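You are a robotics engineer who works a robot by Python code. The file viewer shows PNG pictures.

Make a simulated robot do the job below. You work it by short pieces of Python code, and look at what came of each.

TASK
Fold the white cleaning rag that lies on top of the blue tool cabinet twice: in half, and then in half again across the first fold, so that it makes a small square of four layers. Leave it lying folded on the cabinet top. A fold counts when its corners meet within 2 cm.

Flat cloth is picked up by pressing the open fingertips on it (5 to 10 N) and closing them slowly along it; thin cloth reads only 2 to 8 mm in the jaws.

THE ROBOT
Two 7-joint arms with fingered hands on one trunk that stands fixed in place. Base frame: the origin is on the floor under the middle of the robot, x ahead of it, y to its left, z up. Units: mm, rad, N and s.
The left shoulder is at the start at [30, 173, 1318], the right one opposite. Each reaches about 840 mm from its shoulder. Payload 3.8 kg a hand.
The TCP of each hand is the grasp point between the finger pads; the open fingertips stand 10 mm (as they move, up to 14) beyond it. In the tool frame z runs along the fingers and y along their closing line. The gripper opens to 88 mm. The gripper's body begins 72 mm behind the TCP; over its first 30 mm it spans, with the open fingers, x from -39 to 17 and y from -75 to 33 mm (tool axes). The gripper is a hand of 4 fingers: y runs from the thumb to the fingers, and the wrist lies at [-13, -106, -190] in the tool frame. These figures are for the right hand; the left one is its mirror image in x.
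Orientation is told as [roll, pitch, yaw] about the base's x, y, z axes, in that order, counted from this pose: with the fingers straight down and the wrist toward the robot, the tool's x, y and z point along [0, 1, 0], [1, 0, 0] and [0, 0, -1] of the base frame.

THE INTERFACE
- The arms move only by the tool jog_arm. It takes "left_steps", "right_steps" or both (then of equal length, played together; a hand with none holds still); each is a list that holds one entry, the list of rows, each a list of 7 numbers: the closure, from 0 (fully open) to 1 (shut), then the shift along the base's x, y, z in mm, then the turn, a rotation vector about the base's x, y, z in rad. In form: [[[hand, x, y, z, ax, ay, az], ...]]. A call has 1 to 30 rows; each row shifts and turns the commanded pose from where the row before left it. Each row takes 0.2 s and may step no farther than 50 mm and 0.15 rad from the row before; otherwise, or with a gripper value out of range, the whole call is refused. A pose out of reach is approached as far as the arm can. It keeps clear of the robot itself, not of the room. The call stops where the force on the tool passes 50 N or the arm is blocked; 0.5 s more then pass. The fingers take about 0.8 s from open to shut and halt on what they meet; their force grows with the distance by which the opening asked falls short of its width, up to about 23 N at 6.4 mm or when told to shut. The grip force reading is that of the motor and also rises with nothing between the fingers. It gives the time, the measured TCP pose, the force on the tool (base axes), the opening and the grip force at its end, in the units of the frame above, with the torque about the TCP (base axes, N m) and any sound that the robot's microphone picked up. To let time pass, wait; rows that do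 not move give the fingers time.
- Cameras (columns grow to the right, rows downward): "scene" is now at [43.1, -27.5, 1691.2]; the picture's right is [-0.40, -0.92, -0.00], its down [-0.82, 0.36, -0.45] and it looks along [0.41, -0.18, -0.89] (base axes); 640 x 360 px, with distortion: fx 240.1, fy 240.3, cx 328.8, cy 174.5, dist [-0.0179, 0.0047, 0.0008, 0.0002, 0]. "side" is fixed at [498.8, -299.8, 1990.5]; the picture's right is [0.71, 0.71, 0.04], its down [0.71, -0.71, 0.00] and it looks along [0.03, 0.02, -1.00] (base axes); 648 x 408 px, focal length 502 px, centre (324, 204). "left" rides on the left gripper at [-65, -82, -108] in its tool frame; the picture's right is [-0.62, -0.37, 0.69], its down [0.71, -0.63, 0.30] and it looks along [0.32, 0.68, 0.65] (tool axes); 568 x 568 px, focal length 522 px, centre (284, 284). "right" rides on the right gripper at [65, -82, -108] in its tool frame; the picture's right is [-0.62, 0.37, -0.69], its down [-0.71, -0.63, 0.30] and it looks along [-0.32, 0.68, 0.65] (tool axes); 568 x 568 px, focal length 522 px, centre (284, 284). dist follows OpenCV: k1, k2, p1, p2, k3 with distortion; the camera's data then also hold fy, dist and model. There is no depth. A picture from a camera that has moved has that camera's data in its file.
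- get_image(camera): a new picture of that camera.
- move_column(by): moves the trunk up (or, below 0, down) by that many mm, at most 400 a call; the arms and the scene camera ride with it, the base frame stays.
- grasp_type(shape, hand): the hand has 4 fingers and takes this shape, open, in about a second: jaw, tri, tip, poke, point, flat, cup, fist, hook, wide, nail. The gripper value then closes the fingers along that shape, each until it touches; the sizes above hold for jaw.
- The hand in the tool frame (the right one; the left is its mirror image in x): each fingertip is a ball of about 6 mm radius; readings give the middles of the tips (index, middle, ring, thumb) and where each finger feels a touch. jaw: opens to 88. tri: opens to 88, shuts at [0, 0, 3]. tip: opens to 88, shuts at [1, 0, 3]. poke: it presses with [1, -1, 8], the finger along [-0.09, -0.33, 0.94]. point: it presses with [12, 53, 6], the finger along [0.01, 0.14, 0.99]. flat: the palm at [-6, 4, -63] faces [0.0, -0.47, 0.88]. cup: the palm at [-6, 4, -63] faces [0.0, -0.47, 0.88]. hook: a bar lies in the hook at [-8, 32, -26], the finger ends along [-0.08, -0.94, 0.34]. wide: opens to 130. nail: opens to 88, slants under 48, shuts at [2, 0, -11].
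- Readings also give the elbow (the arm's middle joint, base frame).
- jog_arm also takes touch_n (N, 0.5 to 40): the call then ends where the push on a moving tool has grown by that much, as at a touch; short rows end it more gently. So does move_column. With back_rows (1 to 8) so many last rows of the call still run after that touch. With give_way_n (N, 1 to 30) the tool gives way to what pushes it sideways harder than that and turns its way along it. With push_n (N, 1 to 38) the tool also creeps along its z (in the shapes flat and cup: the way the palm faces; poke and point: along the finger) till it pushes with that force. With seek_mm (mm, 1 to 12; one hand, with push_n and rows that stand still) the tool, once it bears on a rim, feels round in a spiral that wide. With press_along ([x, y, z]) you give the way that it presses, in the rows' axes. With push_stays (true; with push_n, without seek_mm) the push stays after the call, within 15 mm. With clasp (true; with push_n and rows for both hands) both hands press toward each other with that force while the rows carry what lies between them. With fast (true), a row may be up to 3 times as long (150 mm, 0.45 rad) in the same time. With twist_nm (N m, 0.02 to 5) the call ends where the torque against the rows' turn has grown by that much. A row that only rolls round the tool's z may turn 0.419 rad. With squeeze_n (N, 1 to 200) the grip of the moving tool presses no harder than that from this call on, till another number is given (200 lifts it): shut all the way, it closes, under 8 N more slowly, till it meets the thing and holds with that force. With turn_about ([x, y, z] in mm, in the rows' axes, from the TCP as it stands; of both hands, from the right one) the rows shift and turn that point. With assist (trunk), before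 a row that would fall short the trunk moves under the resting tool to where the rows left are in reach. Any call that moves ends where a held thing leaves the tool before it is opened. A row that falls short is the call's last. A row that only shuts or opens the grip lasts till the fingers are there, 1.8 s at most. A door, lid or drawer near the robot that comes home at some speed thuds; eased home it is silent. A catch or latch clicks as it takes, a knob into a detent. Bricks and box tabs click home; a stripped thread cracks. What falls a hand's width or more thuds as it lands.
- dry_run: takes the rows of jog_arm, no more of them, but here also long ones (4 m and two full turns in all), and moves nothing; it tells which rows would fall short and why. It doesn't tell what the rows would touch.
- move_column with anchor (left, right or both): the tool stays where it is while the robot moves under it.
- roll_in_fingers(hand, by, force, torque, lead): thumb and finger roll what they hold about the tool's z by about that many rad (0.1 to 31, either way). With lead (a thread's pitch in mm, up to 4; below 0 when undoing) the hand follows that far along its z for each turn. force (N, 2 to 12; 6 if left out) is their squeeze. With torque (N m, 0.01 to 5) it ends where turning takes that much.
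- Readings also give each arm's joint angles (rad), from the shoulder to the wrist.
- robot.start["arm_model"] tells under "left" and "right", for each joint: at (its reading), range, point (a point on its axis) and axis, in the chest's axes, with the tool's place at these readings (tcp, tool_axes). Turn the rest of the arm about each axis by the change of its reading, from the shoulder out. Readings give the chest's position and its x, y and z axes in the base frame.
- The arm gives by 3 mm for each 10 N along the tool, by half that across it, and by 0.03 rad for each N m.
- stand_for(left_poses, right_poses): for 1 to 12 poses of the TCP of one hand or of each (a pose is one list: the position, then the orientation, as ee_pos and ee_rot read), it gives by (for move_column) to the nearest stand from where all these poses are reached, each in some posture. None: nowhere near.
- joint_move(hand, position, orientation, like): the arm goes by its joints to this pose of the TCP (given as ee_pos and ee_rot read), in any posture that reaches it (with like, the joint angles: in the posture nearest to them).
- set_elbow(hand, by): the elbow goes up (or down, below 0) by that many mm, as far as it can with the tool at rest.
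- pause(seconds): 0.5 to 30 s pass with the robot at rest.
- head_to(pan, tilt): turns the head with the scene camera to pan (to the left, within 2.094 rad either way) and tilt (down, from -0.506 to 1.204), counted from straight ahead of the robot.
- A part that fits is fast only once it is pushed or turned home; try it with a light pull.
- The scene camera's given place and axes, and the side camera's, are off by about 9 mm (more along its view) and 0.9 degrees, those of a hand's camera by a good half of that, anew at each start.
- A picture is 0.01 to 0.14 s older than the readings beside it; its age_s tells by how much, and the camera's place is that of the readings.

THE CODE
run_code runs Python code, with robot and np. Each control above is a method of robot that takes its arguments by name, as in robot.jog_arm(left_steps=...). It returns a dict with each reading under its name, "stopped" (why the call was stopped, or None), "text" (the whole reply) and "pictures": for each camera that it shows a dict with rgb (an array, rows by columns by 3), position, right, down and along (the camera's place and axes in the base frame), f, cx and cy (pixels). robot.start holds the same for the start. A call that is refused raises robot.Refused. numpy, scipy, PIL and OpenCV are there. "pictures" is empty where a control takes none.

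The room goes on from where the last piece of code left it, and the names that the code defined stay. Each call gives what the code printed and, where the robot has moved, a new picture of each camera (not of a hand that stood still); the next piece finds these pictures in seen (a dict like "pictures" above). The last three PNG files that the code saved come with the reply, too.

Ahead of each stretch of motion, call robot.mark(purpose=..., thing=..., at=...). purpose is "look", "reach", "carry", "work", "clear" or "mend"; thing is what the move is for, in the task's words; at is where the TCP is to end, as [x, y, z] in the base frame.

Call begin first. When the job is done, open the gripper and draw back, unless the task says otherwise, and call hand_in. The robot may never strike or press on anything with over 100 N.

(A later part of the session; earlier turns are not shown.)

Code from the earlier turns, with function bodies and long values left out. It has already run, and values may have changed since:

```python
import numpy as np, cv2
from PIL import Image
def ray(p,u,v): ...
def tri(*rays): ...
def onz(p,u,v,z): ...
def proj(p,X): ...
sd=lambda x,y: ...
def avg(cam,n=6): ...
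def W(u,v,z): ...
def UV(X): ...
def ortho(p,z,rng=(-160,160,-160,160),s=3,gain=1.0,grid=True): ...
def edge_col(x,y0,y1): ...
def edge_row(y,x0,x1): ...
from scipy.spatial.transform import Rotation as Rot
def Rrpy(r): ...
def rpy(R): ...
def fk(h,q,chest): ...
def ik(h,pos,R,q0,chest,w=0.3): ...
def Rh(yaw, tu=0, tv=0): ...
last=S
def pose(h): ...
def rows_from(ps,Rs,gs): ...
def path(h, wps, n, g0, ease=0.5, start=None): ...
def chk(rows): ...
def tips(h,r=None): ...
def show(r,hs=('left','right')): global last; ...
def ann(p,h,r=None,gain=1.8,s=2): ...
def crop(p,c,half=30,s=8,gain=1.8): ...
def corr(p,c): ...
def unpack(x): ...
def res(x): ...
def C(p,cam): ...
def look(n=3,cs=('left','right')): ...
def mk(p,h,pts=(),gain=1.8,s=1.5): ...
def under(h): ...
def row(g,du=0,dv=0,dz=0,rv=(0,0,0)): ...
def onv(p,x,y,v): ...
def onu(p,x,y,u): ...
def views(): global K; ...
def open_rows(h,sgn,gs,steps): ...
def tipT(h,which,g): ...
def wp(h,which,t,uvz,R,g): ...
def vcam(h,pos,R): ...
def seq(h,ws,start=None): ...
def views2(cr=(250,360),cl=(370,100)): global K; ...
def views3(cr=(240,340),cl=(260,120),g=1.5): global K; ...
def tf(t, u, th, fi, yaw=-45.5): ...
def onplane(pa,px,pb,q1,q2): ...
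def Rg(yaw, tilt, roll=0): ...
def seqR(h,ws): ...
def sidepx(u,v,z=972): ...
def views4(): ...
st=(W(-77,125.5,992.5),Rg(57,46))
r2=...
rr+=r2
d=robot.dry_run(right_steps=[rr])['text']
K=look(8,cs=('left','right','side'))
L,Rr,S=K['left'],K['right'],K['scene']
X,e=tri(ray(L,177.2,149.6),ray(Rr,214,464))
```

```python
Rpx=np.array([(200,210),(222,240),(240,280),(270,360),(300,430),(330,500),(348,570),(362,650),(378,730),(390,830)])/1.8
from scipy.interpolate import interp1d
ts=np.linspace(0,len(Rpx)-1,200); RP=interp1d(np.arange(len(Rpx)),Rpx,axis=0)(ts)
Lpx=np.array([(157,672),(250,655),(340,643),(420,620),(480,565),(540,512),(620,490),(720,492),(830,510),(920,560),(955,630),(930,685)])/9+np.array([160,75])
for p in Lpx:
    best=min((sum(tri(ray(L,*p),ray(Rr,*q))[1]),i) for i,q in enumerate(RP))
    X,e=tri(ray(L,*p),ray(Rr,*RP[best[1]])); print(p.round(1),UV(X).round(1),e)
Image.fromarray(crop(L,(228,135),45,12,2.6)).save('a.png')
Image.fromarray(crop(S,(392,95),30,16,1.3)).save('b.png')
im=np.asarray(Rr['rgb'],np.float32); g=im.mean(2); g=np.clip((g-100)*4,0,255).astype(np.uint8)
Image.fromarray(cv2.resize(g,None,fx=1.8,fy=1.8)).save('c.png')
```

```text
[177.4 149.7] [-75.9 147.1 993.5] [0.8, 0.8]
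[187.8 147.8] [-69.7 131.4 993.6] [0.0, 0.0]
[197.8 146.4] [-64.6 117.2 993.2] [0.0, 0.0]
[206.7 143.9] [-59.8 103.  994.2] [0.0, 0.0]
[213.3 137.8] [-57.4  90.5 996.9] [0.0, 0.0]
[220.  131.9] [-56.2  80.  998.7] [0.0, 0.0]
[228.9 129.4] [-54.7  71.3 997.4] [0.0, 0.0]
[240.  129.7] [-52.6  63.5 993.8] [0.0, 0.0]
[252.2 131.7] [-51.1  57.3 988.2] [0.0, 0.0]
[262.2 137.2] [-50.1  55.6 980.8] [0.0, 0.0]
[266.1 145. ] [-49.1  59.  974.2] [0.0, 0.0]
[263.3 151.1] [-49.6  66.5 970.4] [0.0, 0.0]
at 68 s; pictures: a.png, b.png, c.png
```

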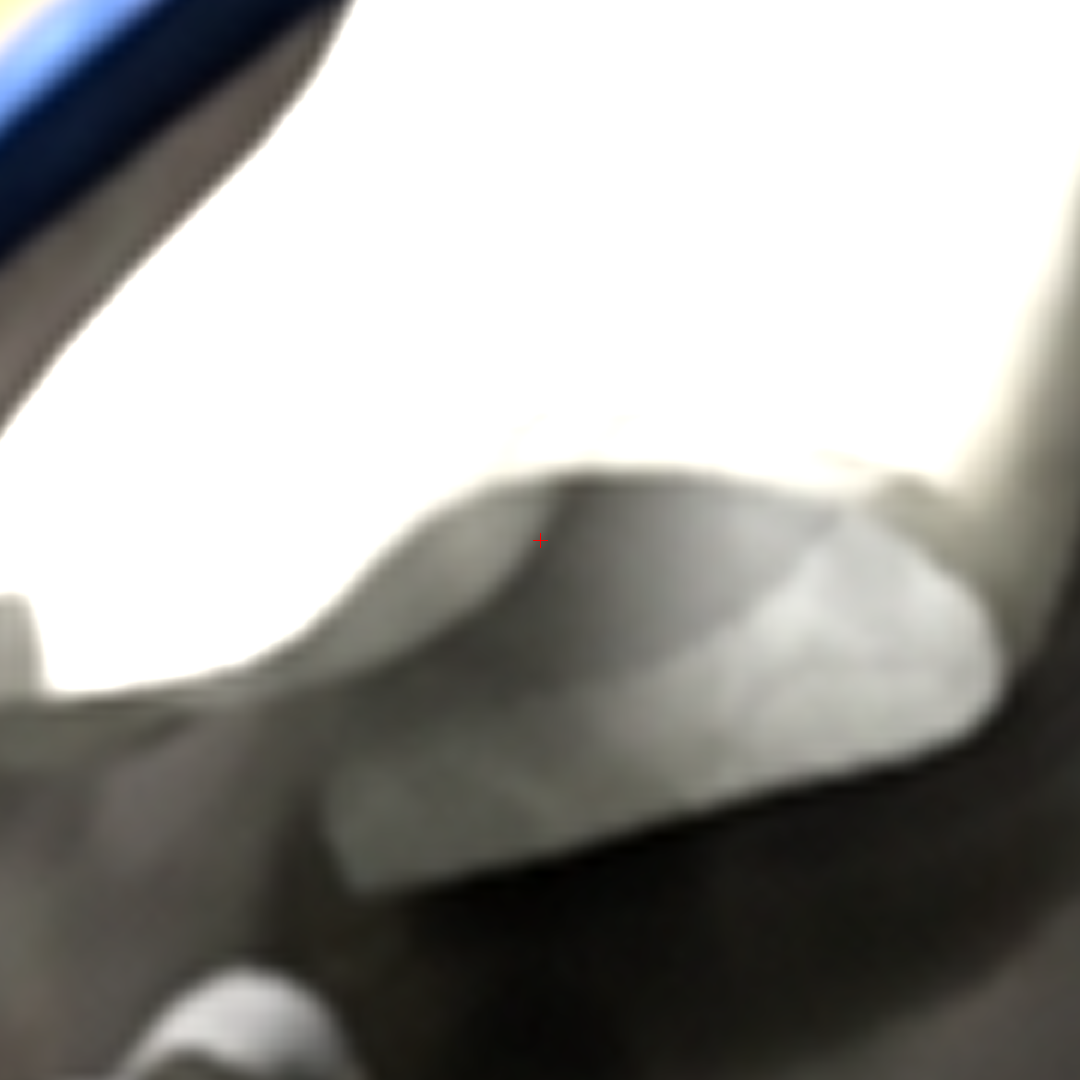

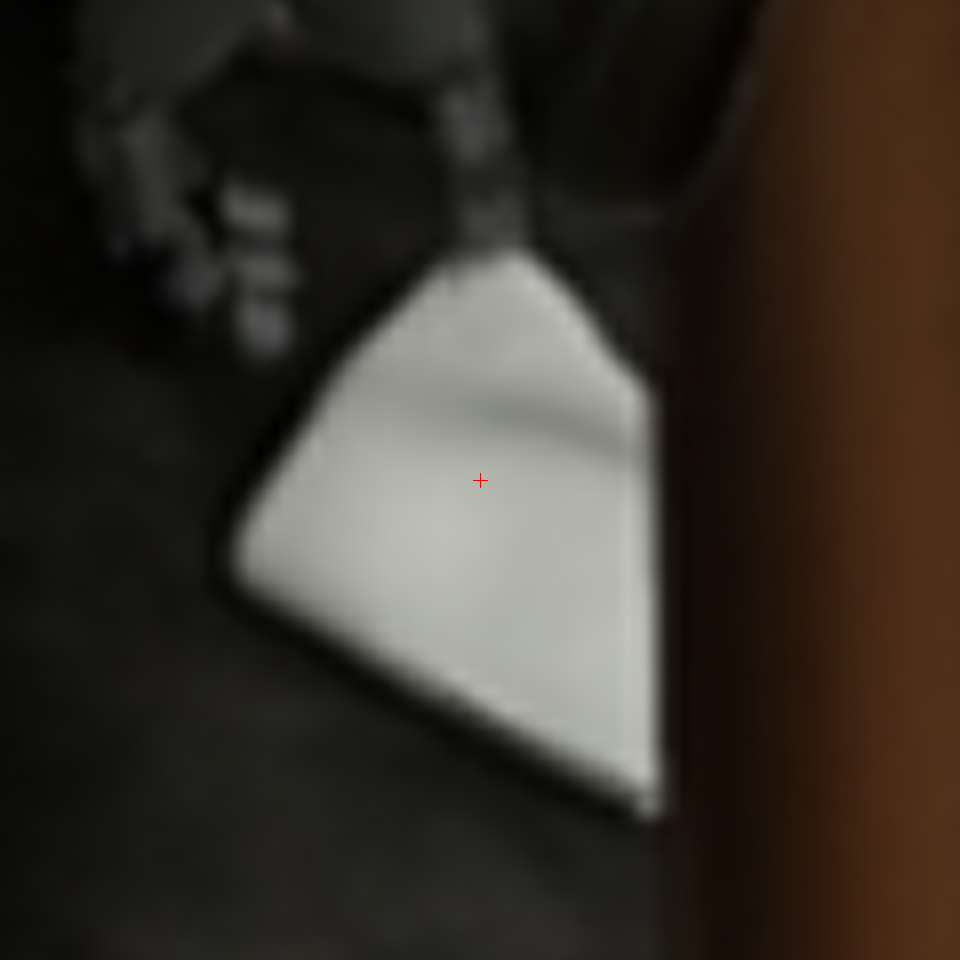

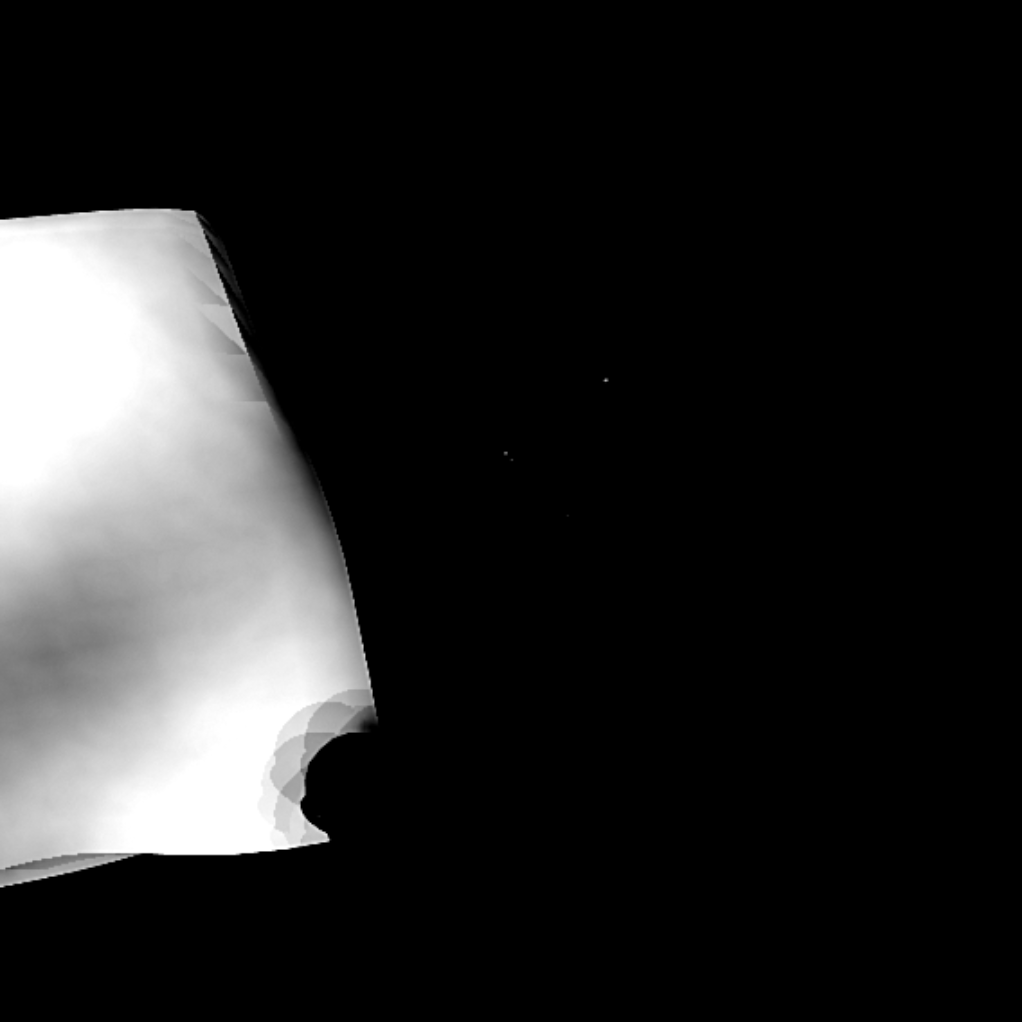

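```python
Rp=Rg(32,10); g=0.6
print([UV(t).round(1) for t in tips('right')])
wps=[wp('right','index',0.5,(-47,106,1010),Rg(46,18),g),wp('right','index',1,(-74,104,1010),Rp,g)]
rows=path('right',wps,7,g)
print(chk(rows))
p,Rc=pose('right')
for r_ in rows:
    p=p+np.array(r_[1:4]); Rc=Rot.from_rotvec(r_[4:]).as_matrix()@Rc
    print([UV(p+Rc@np.array(t)).round(0).tolist() for t in last['right_fingertips']])
down=[row(g,dz=-4.5)]*8
print(robot.dry_run(right_steps=[rows+down])['text'])
```

```text
[array([-42. , 114.5, 985.5]), array([-37.4, 128.2, 984.9]), array([-33.4, 140.3, 987.5]), array([ -78. ,  126.7, 1012.2])]
(np.float64(9.8), np.float64(0.112))
[[-42.0, 113.0, 992.0], [-38.0, 127.0, 992.0], [-35.0, 139.0, 995.0], [-80.0, 124.0, 1017.0]]
[[-44.0, 111.0, 1001.0], [-40.0, 125.0, 1001.0], [-38.0, 138.0, 1004.0], [-84.0, 120.0, 1023.0]]
[[-46.0, 108.0, 1009.0], [-44.0, 122.0, 1009.0], [-42.0, 135.0, 1011.0], [-88.0, 115.0, 1027.0]]
[[-51.0, 105.0, 1011.0], [-49.0, 120.0, 1011.0], [-49.0, 132.0, 1014.0], [-94.0, 108.0, 1026.0]]
[[-59.0, 104.0, 1012.0], [-59.0, 119.0, 1012.0], [-60.0, 131.0, 1015.0], [-104.0, 104.0, 1024.0]]
[[-68.0, 104.0, 1011.0], [-69.0, 119.0, 1011.0], [-71.0, 131.0, 1014.0], [-113.0, 100.0, 1022.0]]
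[[-75.0, 104.0, 1010.0], [-77.0, 119.0, 1011.0], [-79.0, 131.0, 1013.0], [-120.0, 98.0, 1020.0]]
every row is in reach
right fingertips at the last pose, as now bent (base frame): [[519.0, -446.0, 975.0], [527.0, -458.0, 975.0], [535.0, -469.0, 978.0], [482.0, -475.0, 984.0]]
at 68 s; pictures: scene, side
```

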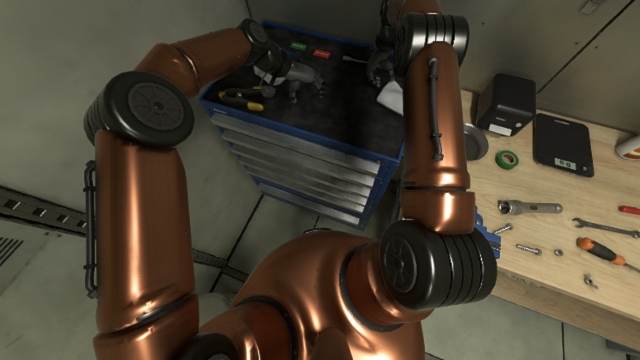

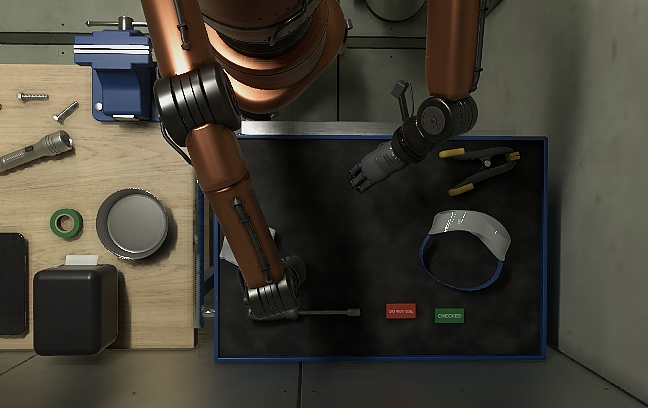

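```python
pend=wps[-1][1]
robot.mark(purpose='reach',thing='white cleaning rag',at=[float(x) for x in pend])
r=robot.jog_arm(right_steps=[rows]); show(r,('right',))
robot.mark(purpose='work',thing='white cleaning rag',at=[float(pend[0]),float(pend[1]),float(pend[2]-30)])
r=robot.jog_arm(right_steps=[[row(g,dz=-5)]*4+[row(g,dz=-3)]*5],touch_n=3); show(r,('right',))
views4()
```

```text
t 70.1 stopped None
right uvz [ -97.6  103.9 1016.9] rot [ 0.1  9.9 32. ] F [-0.1, 0.5, 0.2] w 35.7 gf 0.0 q [0.545, 0.735, -0.18, 1.299, 0.422, 0.791, -1.536] elb [-221. -153. 1377.]
   tips [[-75.5, 104.3, 1009.5], [-77.0, 118.7, 1009.6], [-79.6, 131.2, 1012.5], [-120.5, 98.5, 1019.2]]
t 72.3 stopped stopped in row 8 (right hand): the force on the tool changed by as much as was asked; the commanded pose now lies on the row's line, as far along as the tool got
right uvz [-94.9 104.2 993.6] rot [ 0.2  9.9 32.1] F [0.3, 0.7, 0.5] w 33.3 gf 0.1 q [0.564, 0.784, -0.161, 1.288, 0.431, 0.754, -1.559] elb [-223. -144. 1362.]
   tips [[-72.1, 104.5, 986.2], [-76.1, 118.8, 987.0], [-76.9, 131.4, 989.1], [-118.2, 99.0, 994.6]]
at 72 s; pictures: scene, right, side, a.png, b.png, c.png
```

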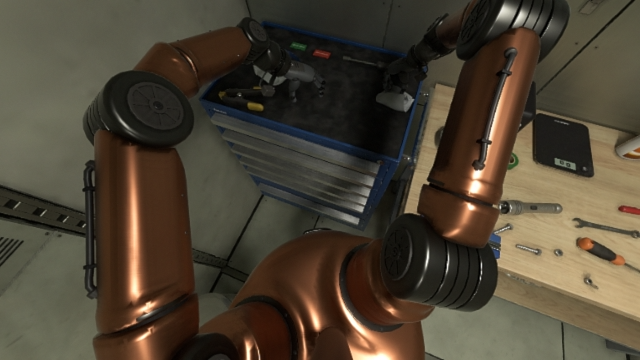

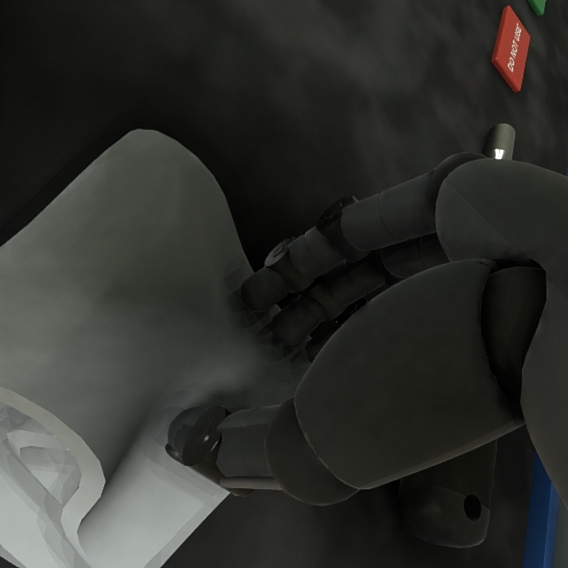

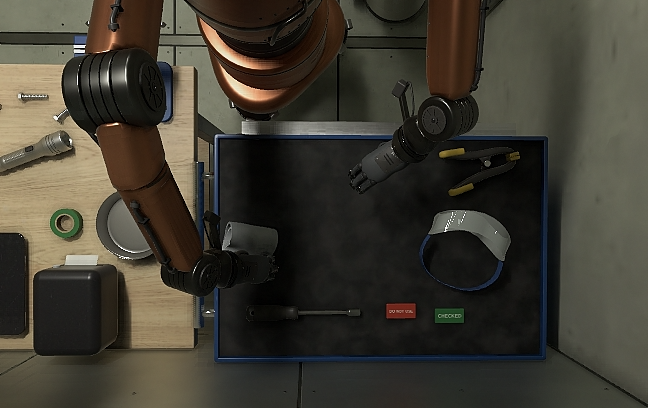

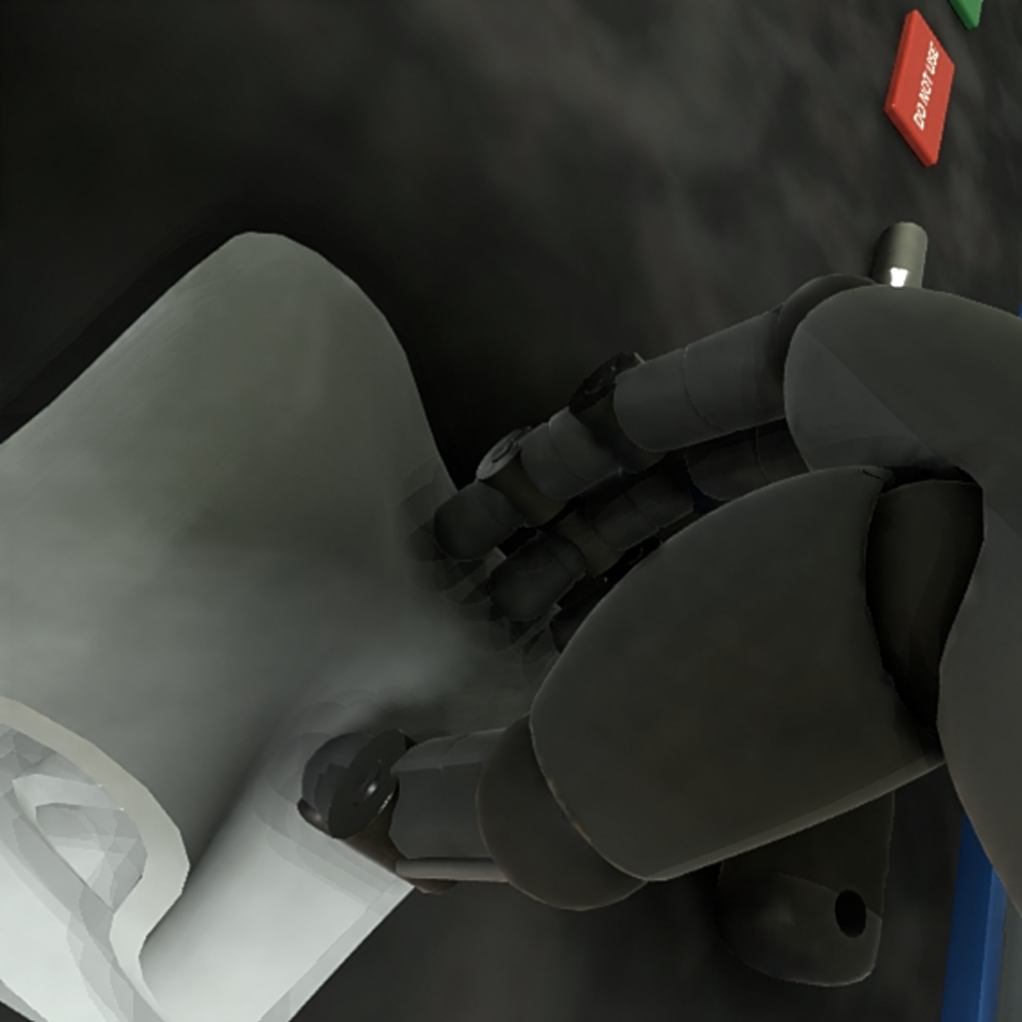

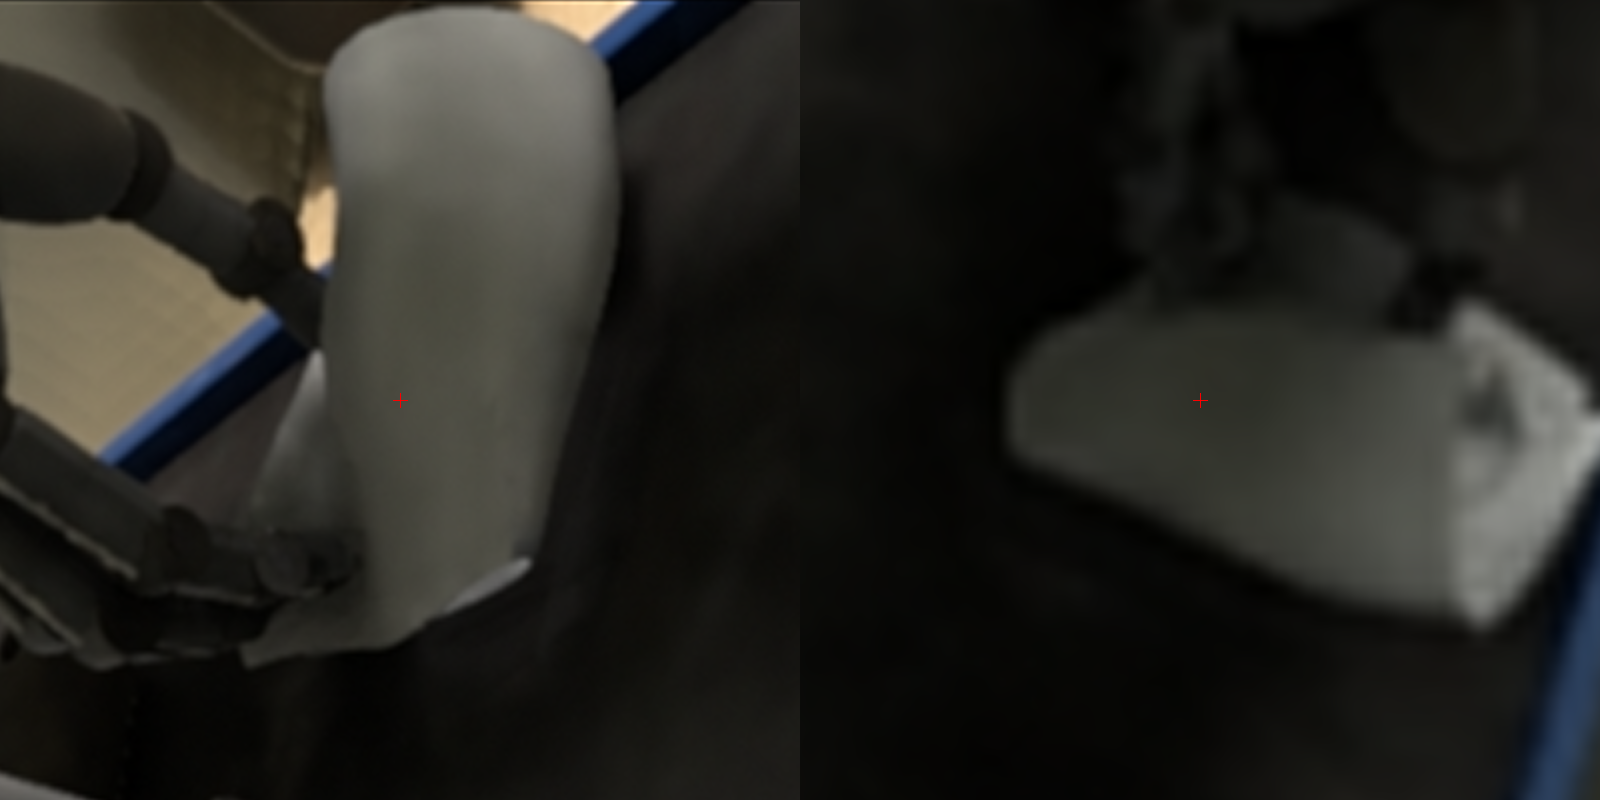

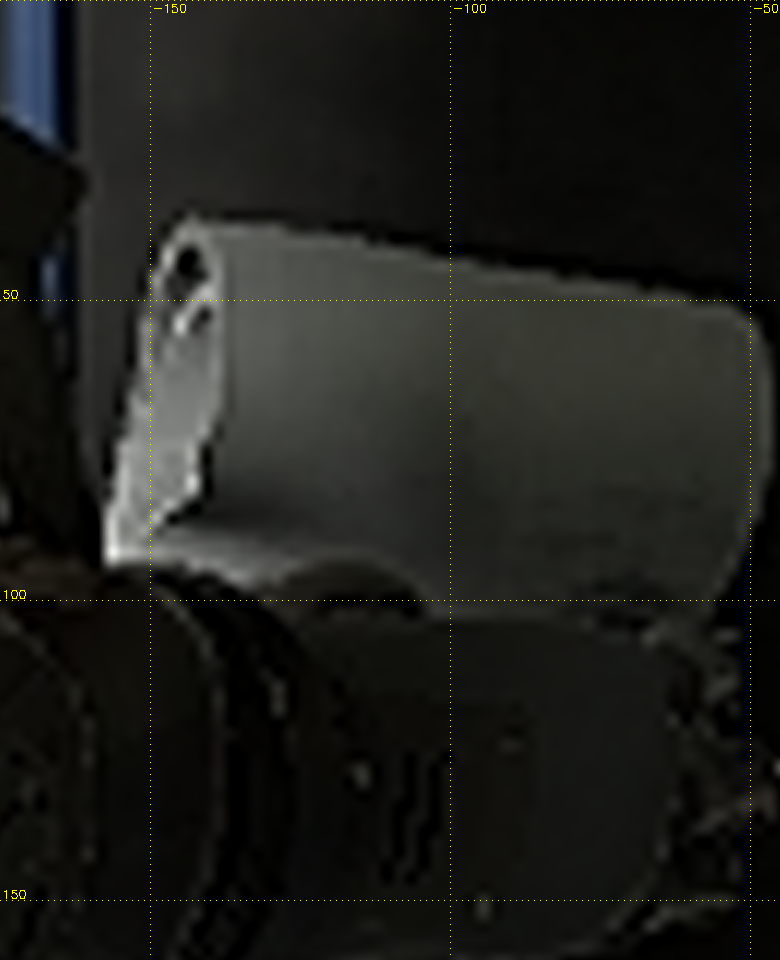

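```python
K=look(8,cs=('left','right','side')); K['scene']=avg('scene',8)
L,Rr,S=K['left'],K['right'],K['scene']
for h,p in K.items(): print(h,UV(p['position']).round(1))
Image.fromarray(mk(Rr,None,gain=1.5,s=2)).save('a.png')
Image.fromarray(np.hstack([crop(L,(235,90),95,5,2.0),crop(S,(396,98),25,19,1.7)])).save('b.png')
Image.fromarray(ortho(K['side'],975,rng=(-185,-35,10,160),s=6,gain=1.5)).save('c.png')
print(last['text'][:1500])
```

```text
left [ 162.  -179.  1158.7]
right [-140.9   40.4 1110.9]
side [  13.3  -10.2 1988.6]
scene [-113.9 -527.7 1591. ]
time: 72.3
left_ee_pos: [537.4, -175.1, 1054.5]
left_ee_rot: [0.042, -0.034, -1.711]
left_ft_force: [0.3, 0.1, -1.1]
left_wrist_torque: [-0.03, -0.04, 0.0]
left_grip_width: 63.3
left_grasp_force: 0.1
left_shape: jaw
left_fingertips: [[-5.2, 38.1, 4.0], [9.8, 38.1, 3.0], [23.3, 37.9, 0.0], [0.4, -38.3, 2.1]]
left_joint angles: [-0.279, 1.225, 0.295, 0.99, 0.065, 0.873, -1.381]
left_elbow: [330.5, 107.2, 1322.7]
right_ee_pos: [503.6, -460.8, 993.6]
right_ee_rot: [0.004, 0.172, 0.561]
right_ft_force: [0.3, 0.7, 0.5]
right_wrist_torque: [0.03, -0.01, 0.02]
right_grip_width: 33.3
right_grasp_force: 0.1
right_shape: jaw
right_fingertips: [[4.8, 23.2, 3.5], [-10.0, 22.4, 2.8], [-22.5, 24.0, 0.3], [-0.1, -23.7, 3.1]]
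right_joint angles: [0.564, 0.784, -0.161, 1.288, 0.431, 0.754, -1.559]
right_elbow: [237.5, -375.3, 1361.7]
right joints allow a turn about the tool's z of: [3.142, -0.698]
trunk travel left (down, up): [-225.0, 365.0]
chest position: [1.1, -0.2, 1220.8]
chest axes: [[1.0, 0.0, -0.0003], [0.0, 1.0, 0.0001], [0.0003, -0.0001, 1.0]]
head pan, tilt: [-0.408, 1.107]
stopped in row 8 (right hand): the force on the tool changed by as much as was asked; the commanded pose now lies on the row's line, as far along as the tool got
at 72 s; pictures: a.png, b.png, c.png
```

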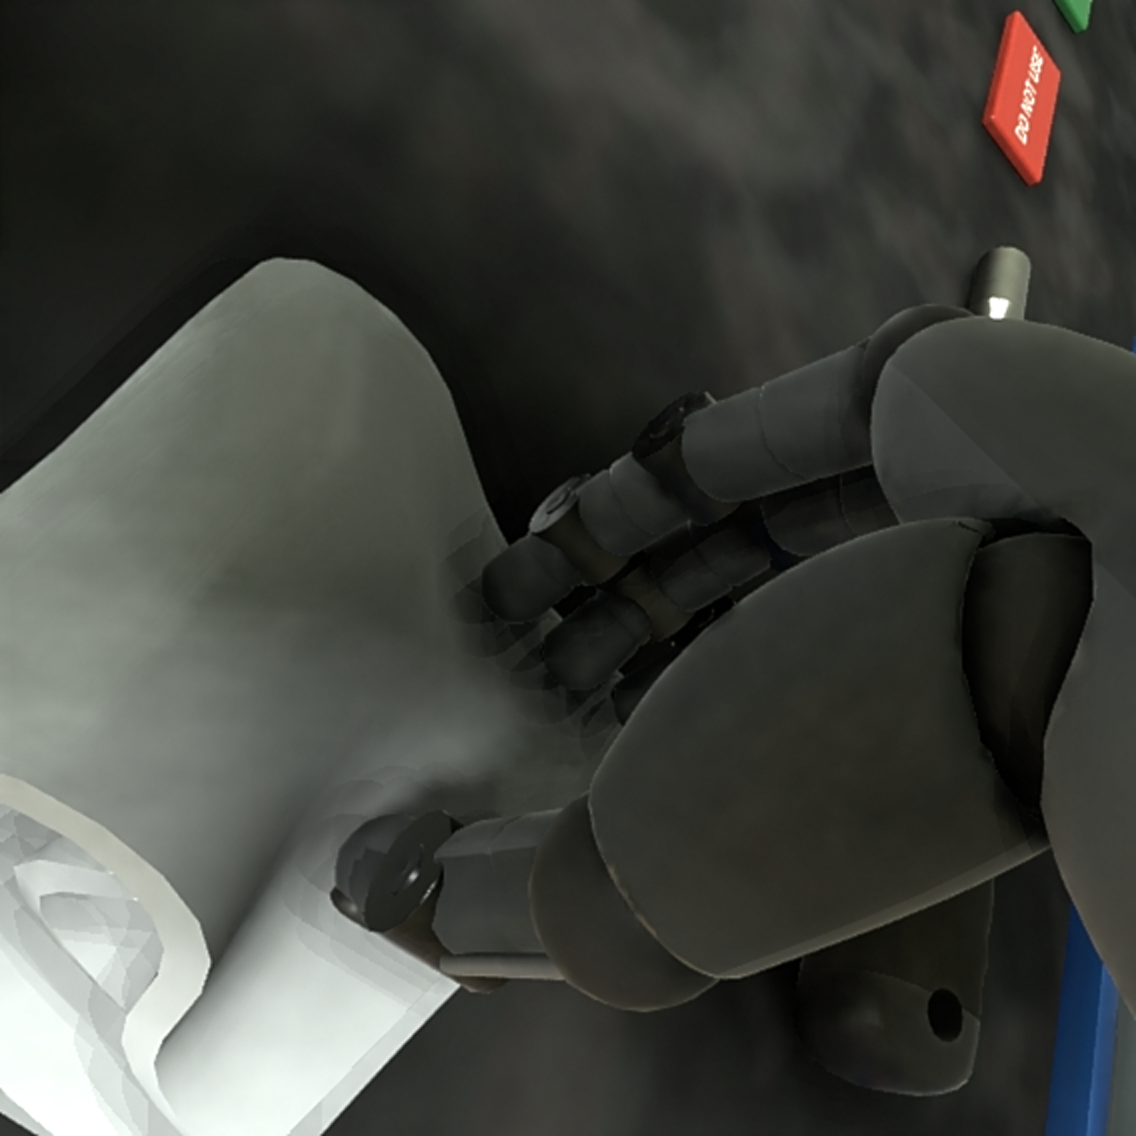

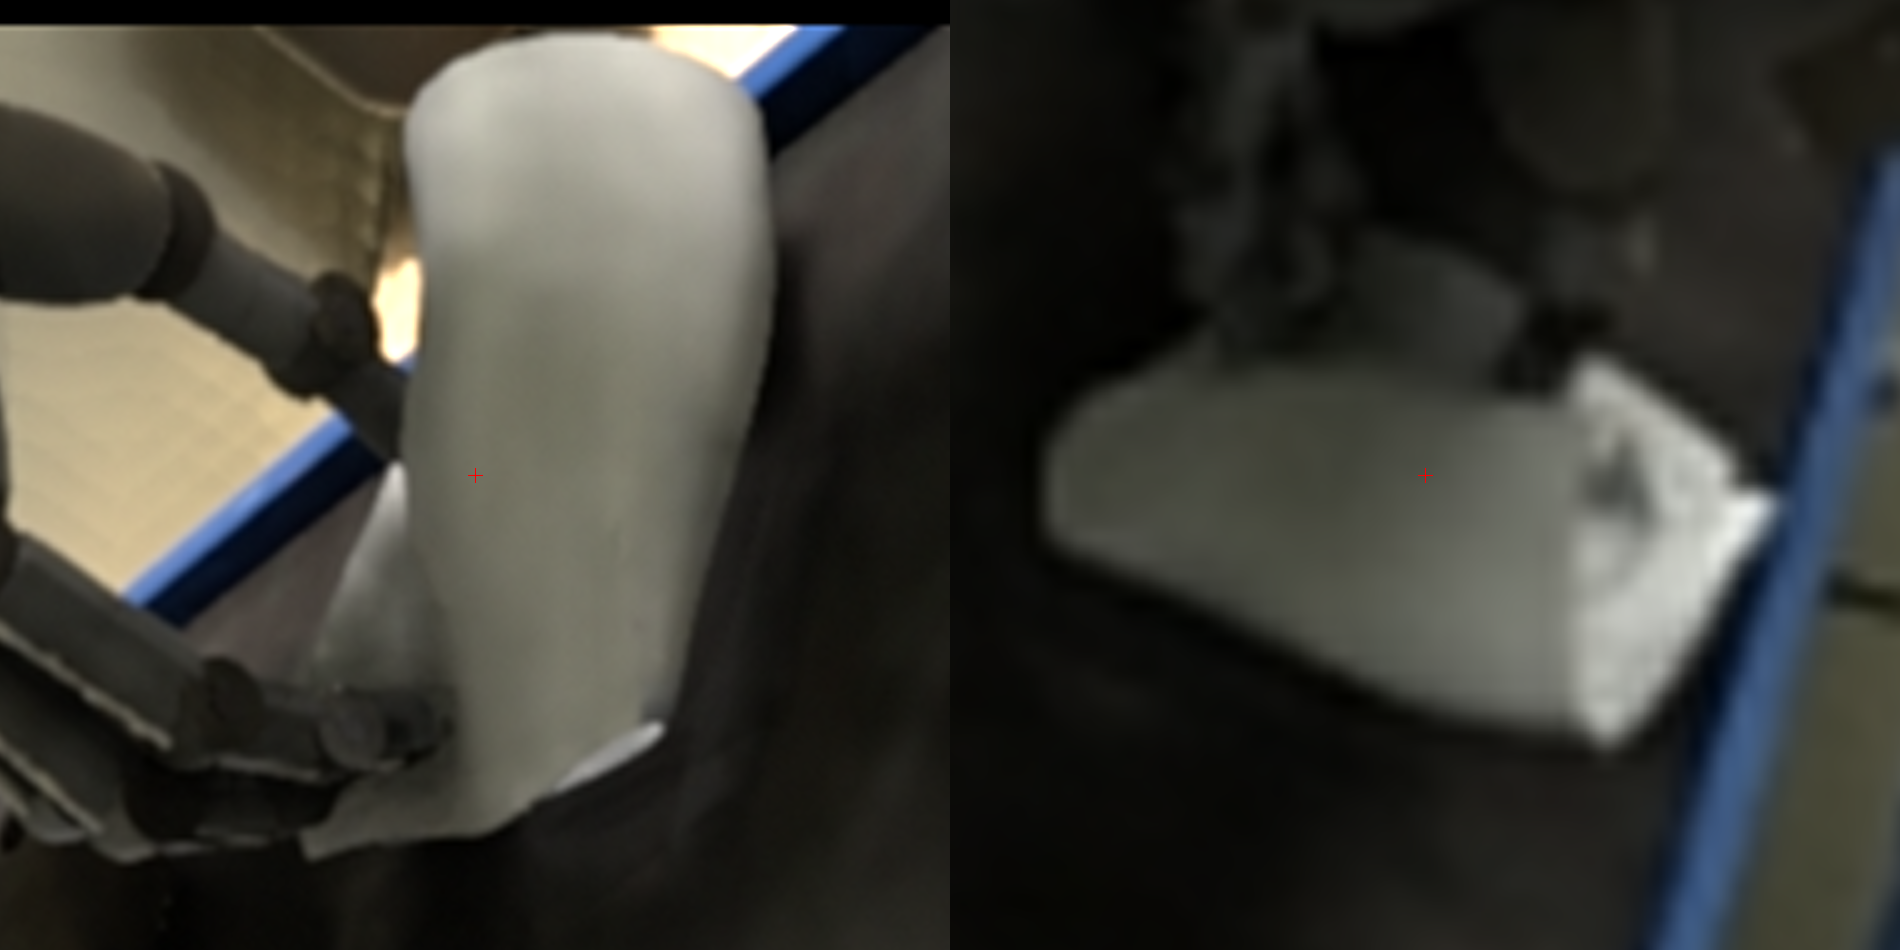

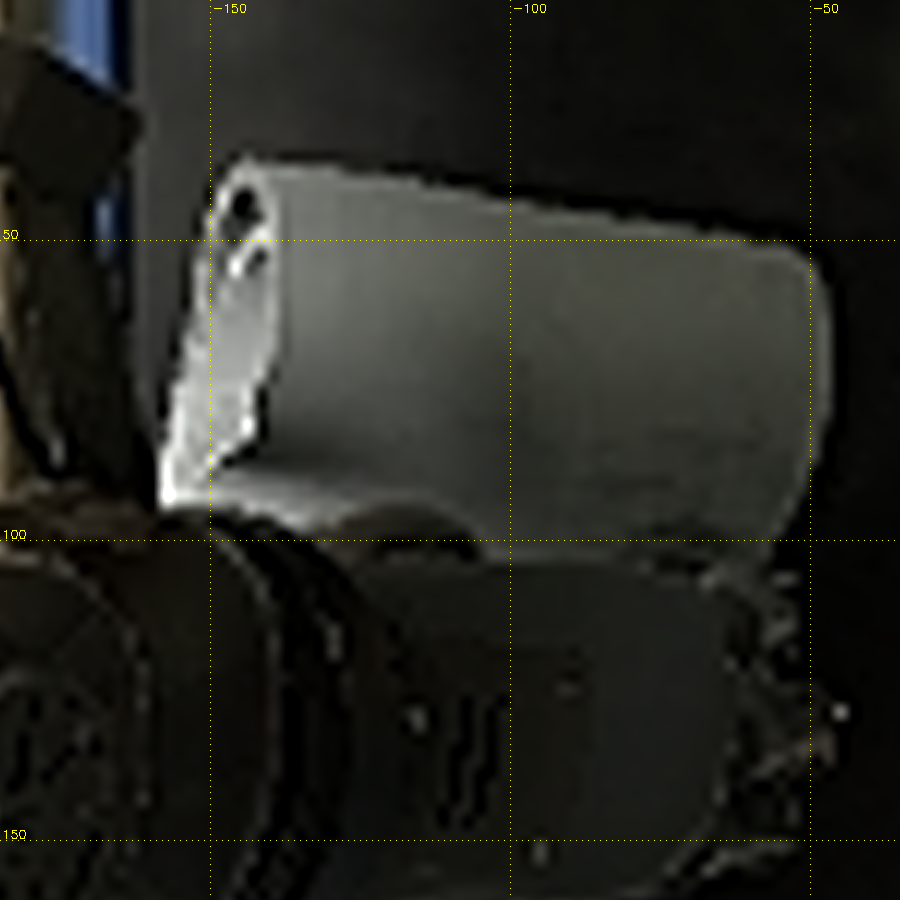

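```python
p,Rc=pose('right')
robot.mark(purpose='clear',thing='white cleaning rag',at=[float(p[0]),float(p[1]),float(p[2]+45)])
r=robot.jog_arm(right_steps=[[row(g,dz=d) for d in (3,5,7,9,9,8,4)]]); show(r,('right',))
def views5():
    global K,L,Rr,S
    K=look(8,cs=('left','right','side')); K['scene']=avg('scene',8)
    L,Rr,S=K['left'],K['right'],K['scene']
    Image.fromarray(mk(Rr,None,gain=1.4,s=2)).save('a.png')
    Image.fromarray(np.hstack([crop(L,(235,90),95,5,1.6),crop(S,(396,98),25,19,1.4)])).save('b.png')
    Image.fromarray(ortho(K['side'],975,rng=(-185,-35,10,160),s=6,gain=1.3)).save('c.png')
views5()
```

```text
t 74.0 stopped None
right uvz [ -95.7  104.9 1040.6] rot [ 0.1  9.9 32.1] F [0.8, -0.4, -0.1] w 32.3 gf 0.1 q [0.527, 0.7, -0.182, 1.292, 0.398, 0.826, -1.499] elb [-220. -158. 1389.]
   tips [[-73.3, 104.7, 1032.6], [-76.8, 119.4, 1034.0], [-77.7, 132.0, 1036.2], [-119.0, 99.6, 1041.6]]
at 74 s; pictures: scene, right, side, a.png, b.png, c.png
```

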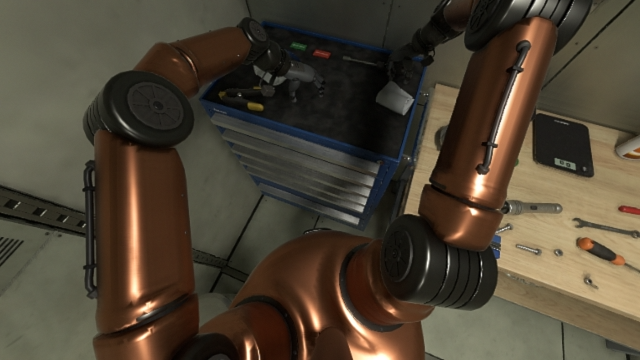

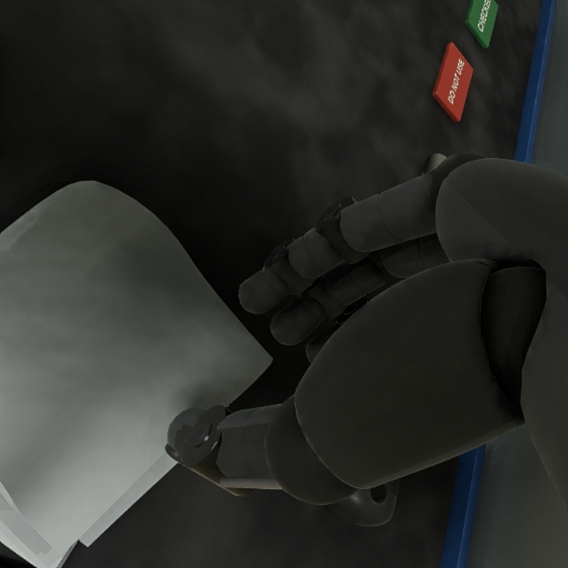

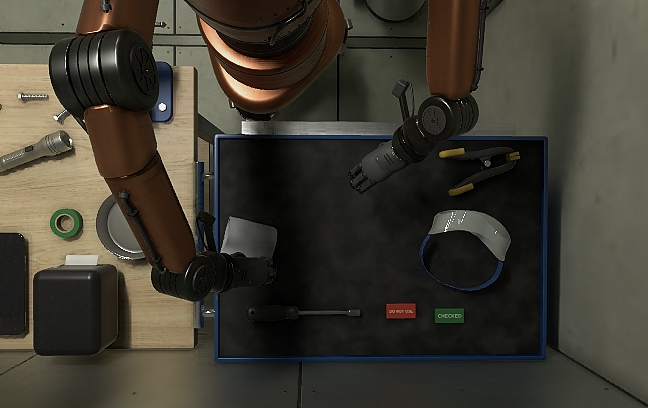

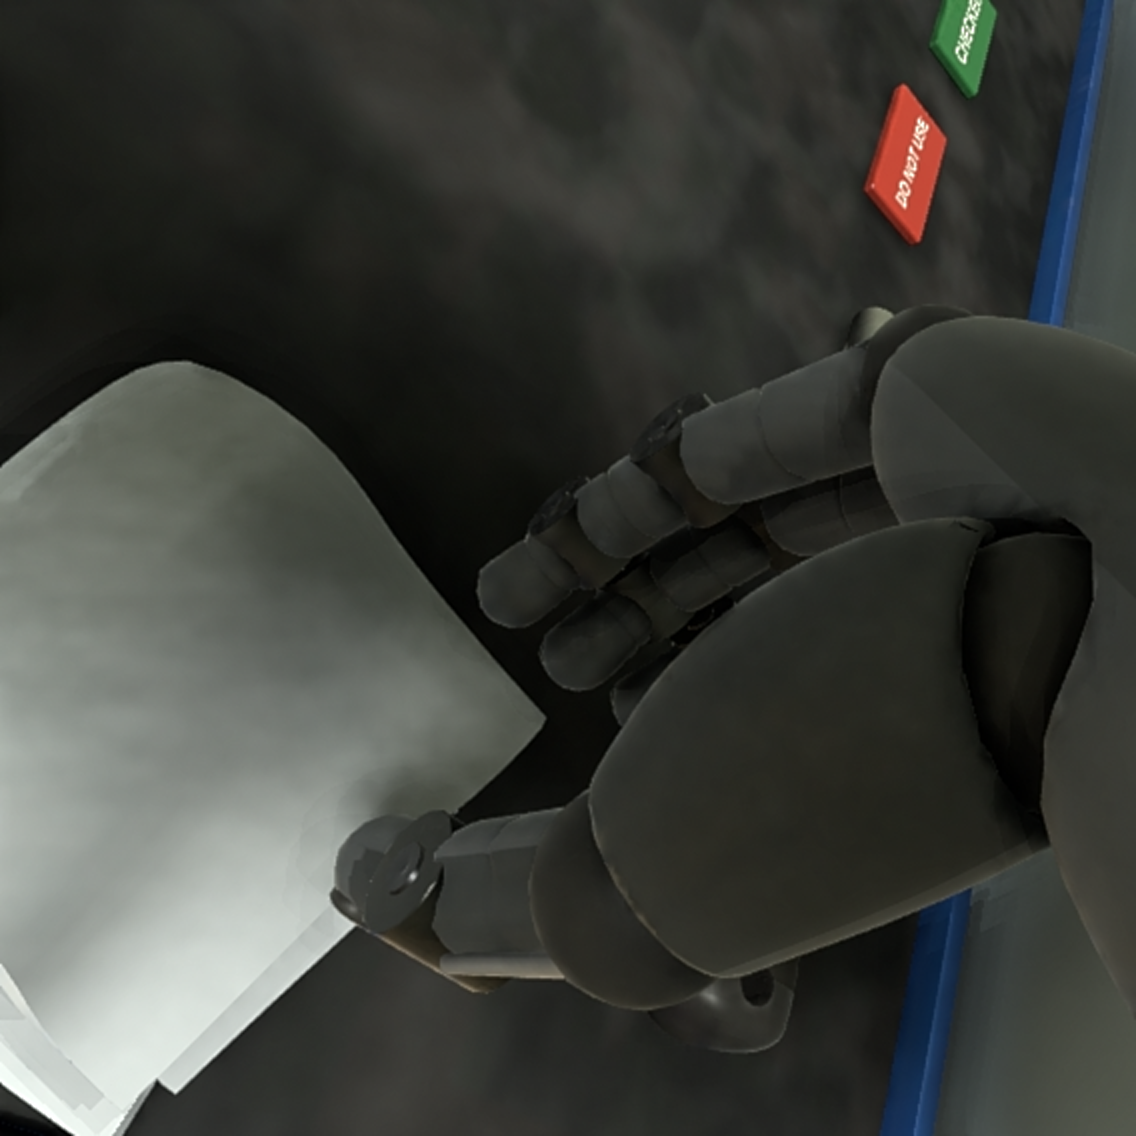

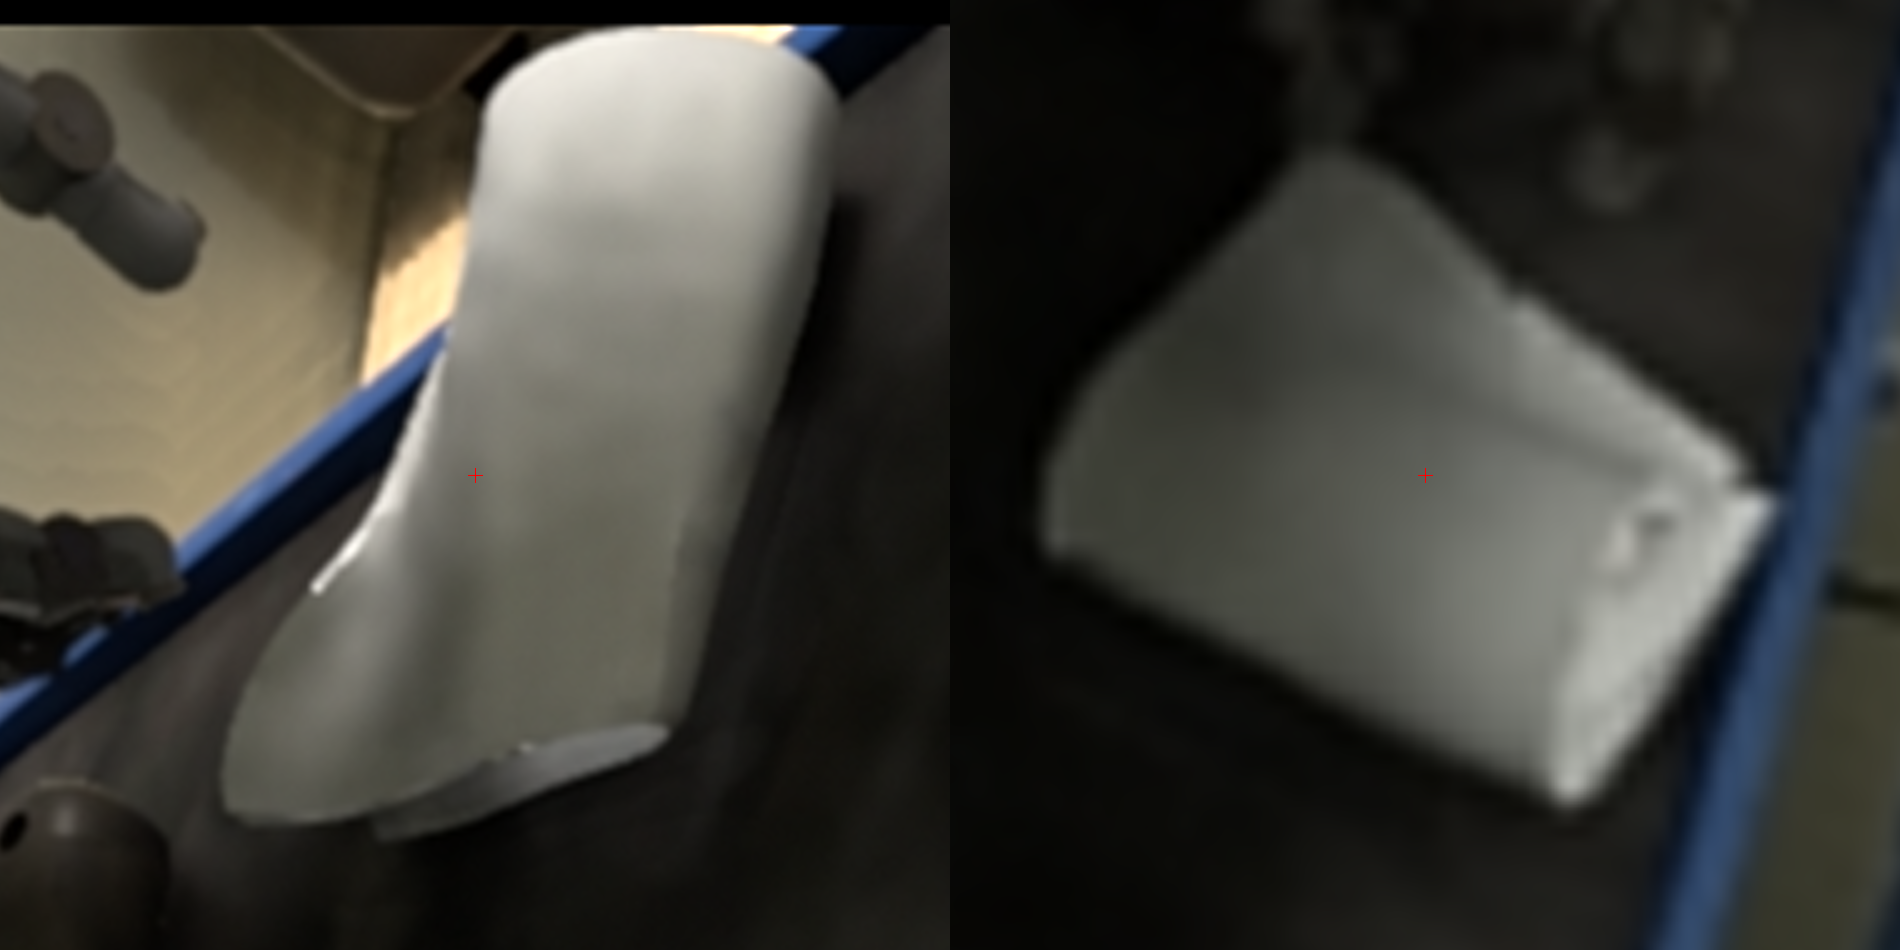

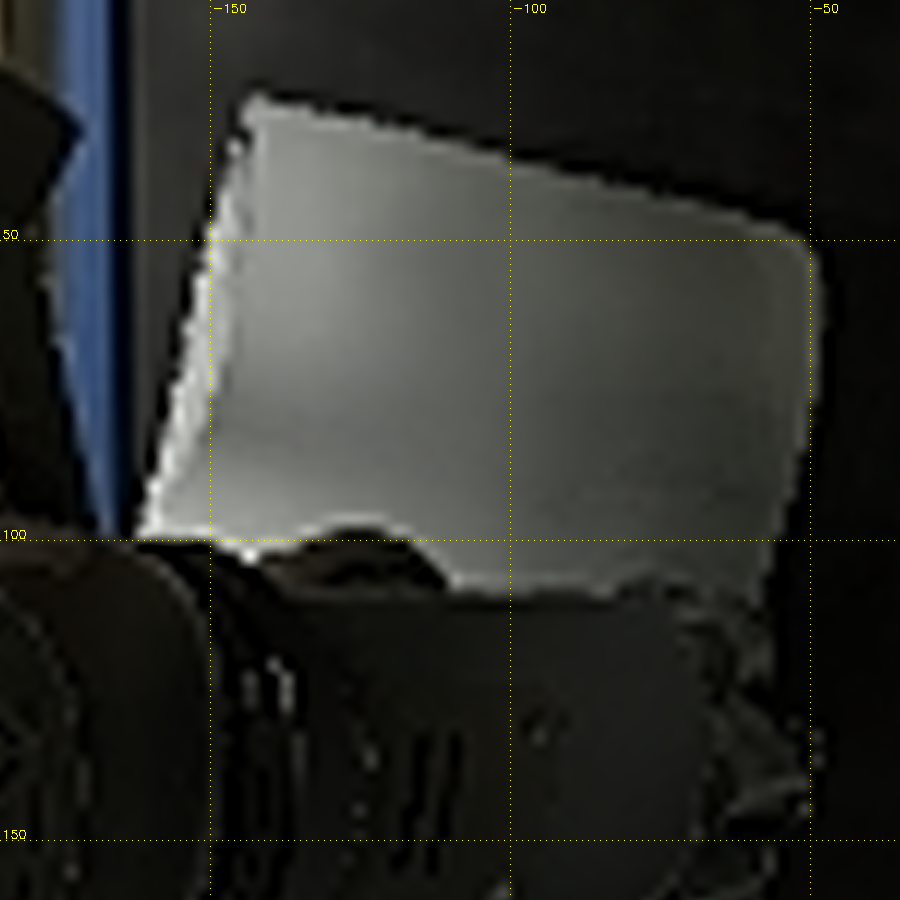

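```python
X,e=tri(ray(L,185.6,156.8),ray(Rr,273,358.5)); print('upper folded',UV(X).round(1),e)
print('lower folded',UV(onz(L,216,163,966.5)).round(1))
for n,q in (('c1',(87.5,546.5)),('c2',(79,540)),('c3',(55,566)),('c4',(52,550)),('c5',(41,556))):
    print(n,[UV(onz(Rr,*q,z)).round(1).tolist() for z in (968,975,982)])
Image.fromarray(crop(Rr,(60,510),60,9,1.2)).save('a.png')
Image.fromarray(crop(L,(220,140),50,11,2.6)).save('b.png')
Image.fromarray(crop(S,(404,98),14,32,1.2)).save('c.png')
```

```text
upper folded [-69.5 143.6 990.7] [0.9, 0.9]
lower folded [-73.5 138.4 966.5]
c1 [[-153.5, 116.5, 968.0], [-153.0, 113.6, 975.0], [-152.5, 110.7, 982.0]]
c2 [[-152.6, 112.8, 968.0], [-152.1, 110.0, 975.0], [-151.7, 107.3, 982.0]]
c3 [[-161.6, 109.4, 968.0], [-160.8, 106.8, 975.0], [-160.0, 104.2, 982.0]]
c4 [[-157.8, 106.1, 968.0], [-157.1, 103.6, 975.0], [-156.5, 101.1, 982.0]]
c5 [[-160.3, 103.8, 968.0], [-159.5, 101.4, 975.0], [-158.8, 98.9, 982.0]]
at 74 s; pictures: a.png, b.png, c.png
```

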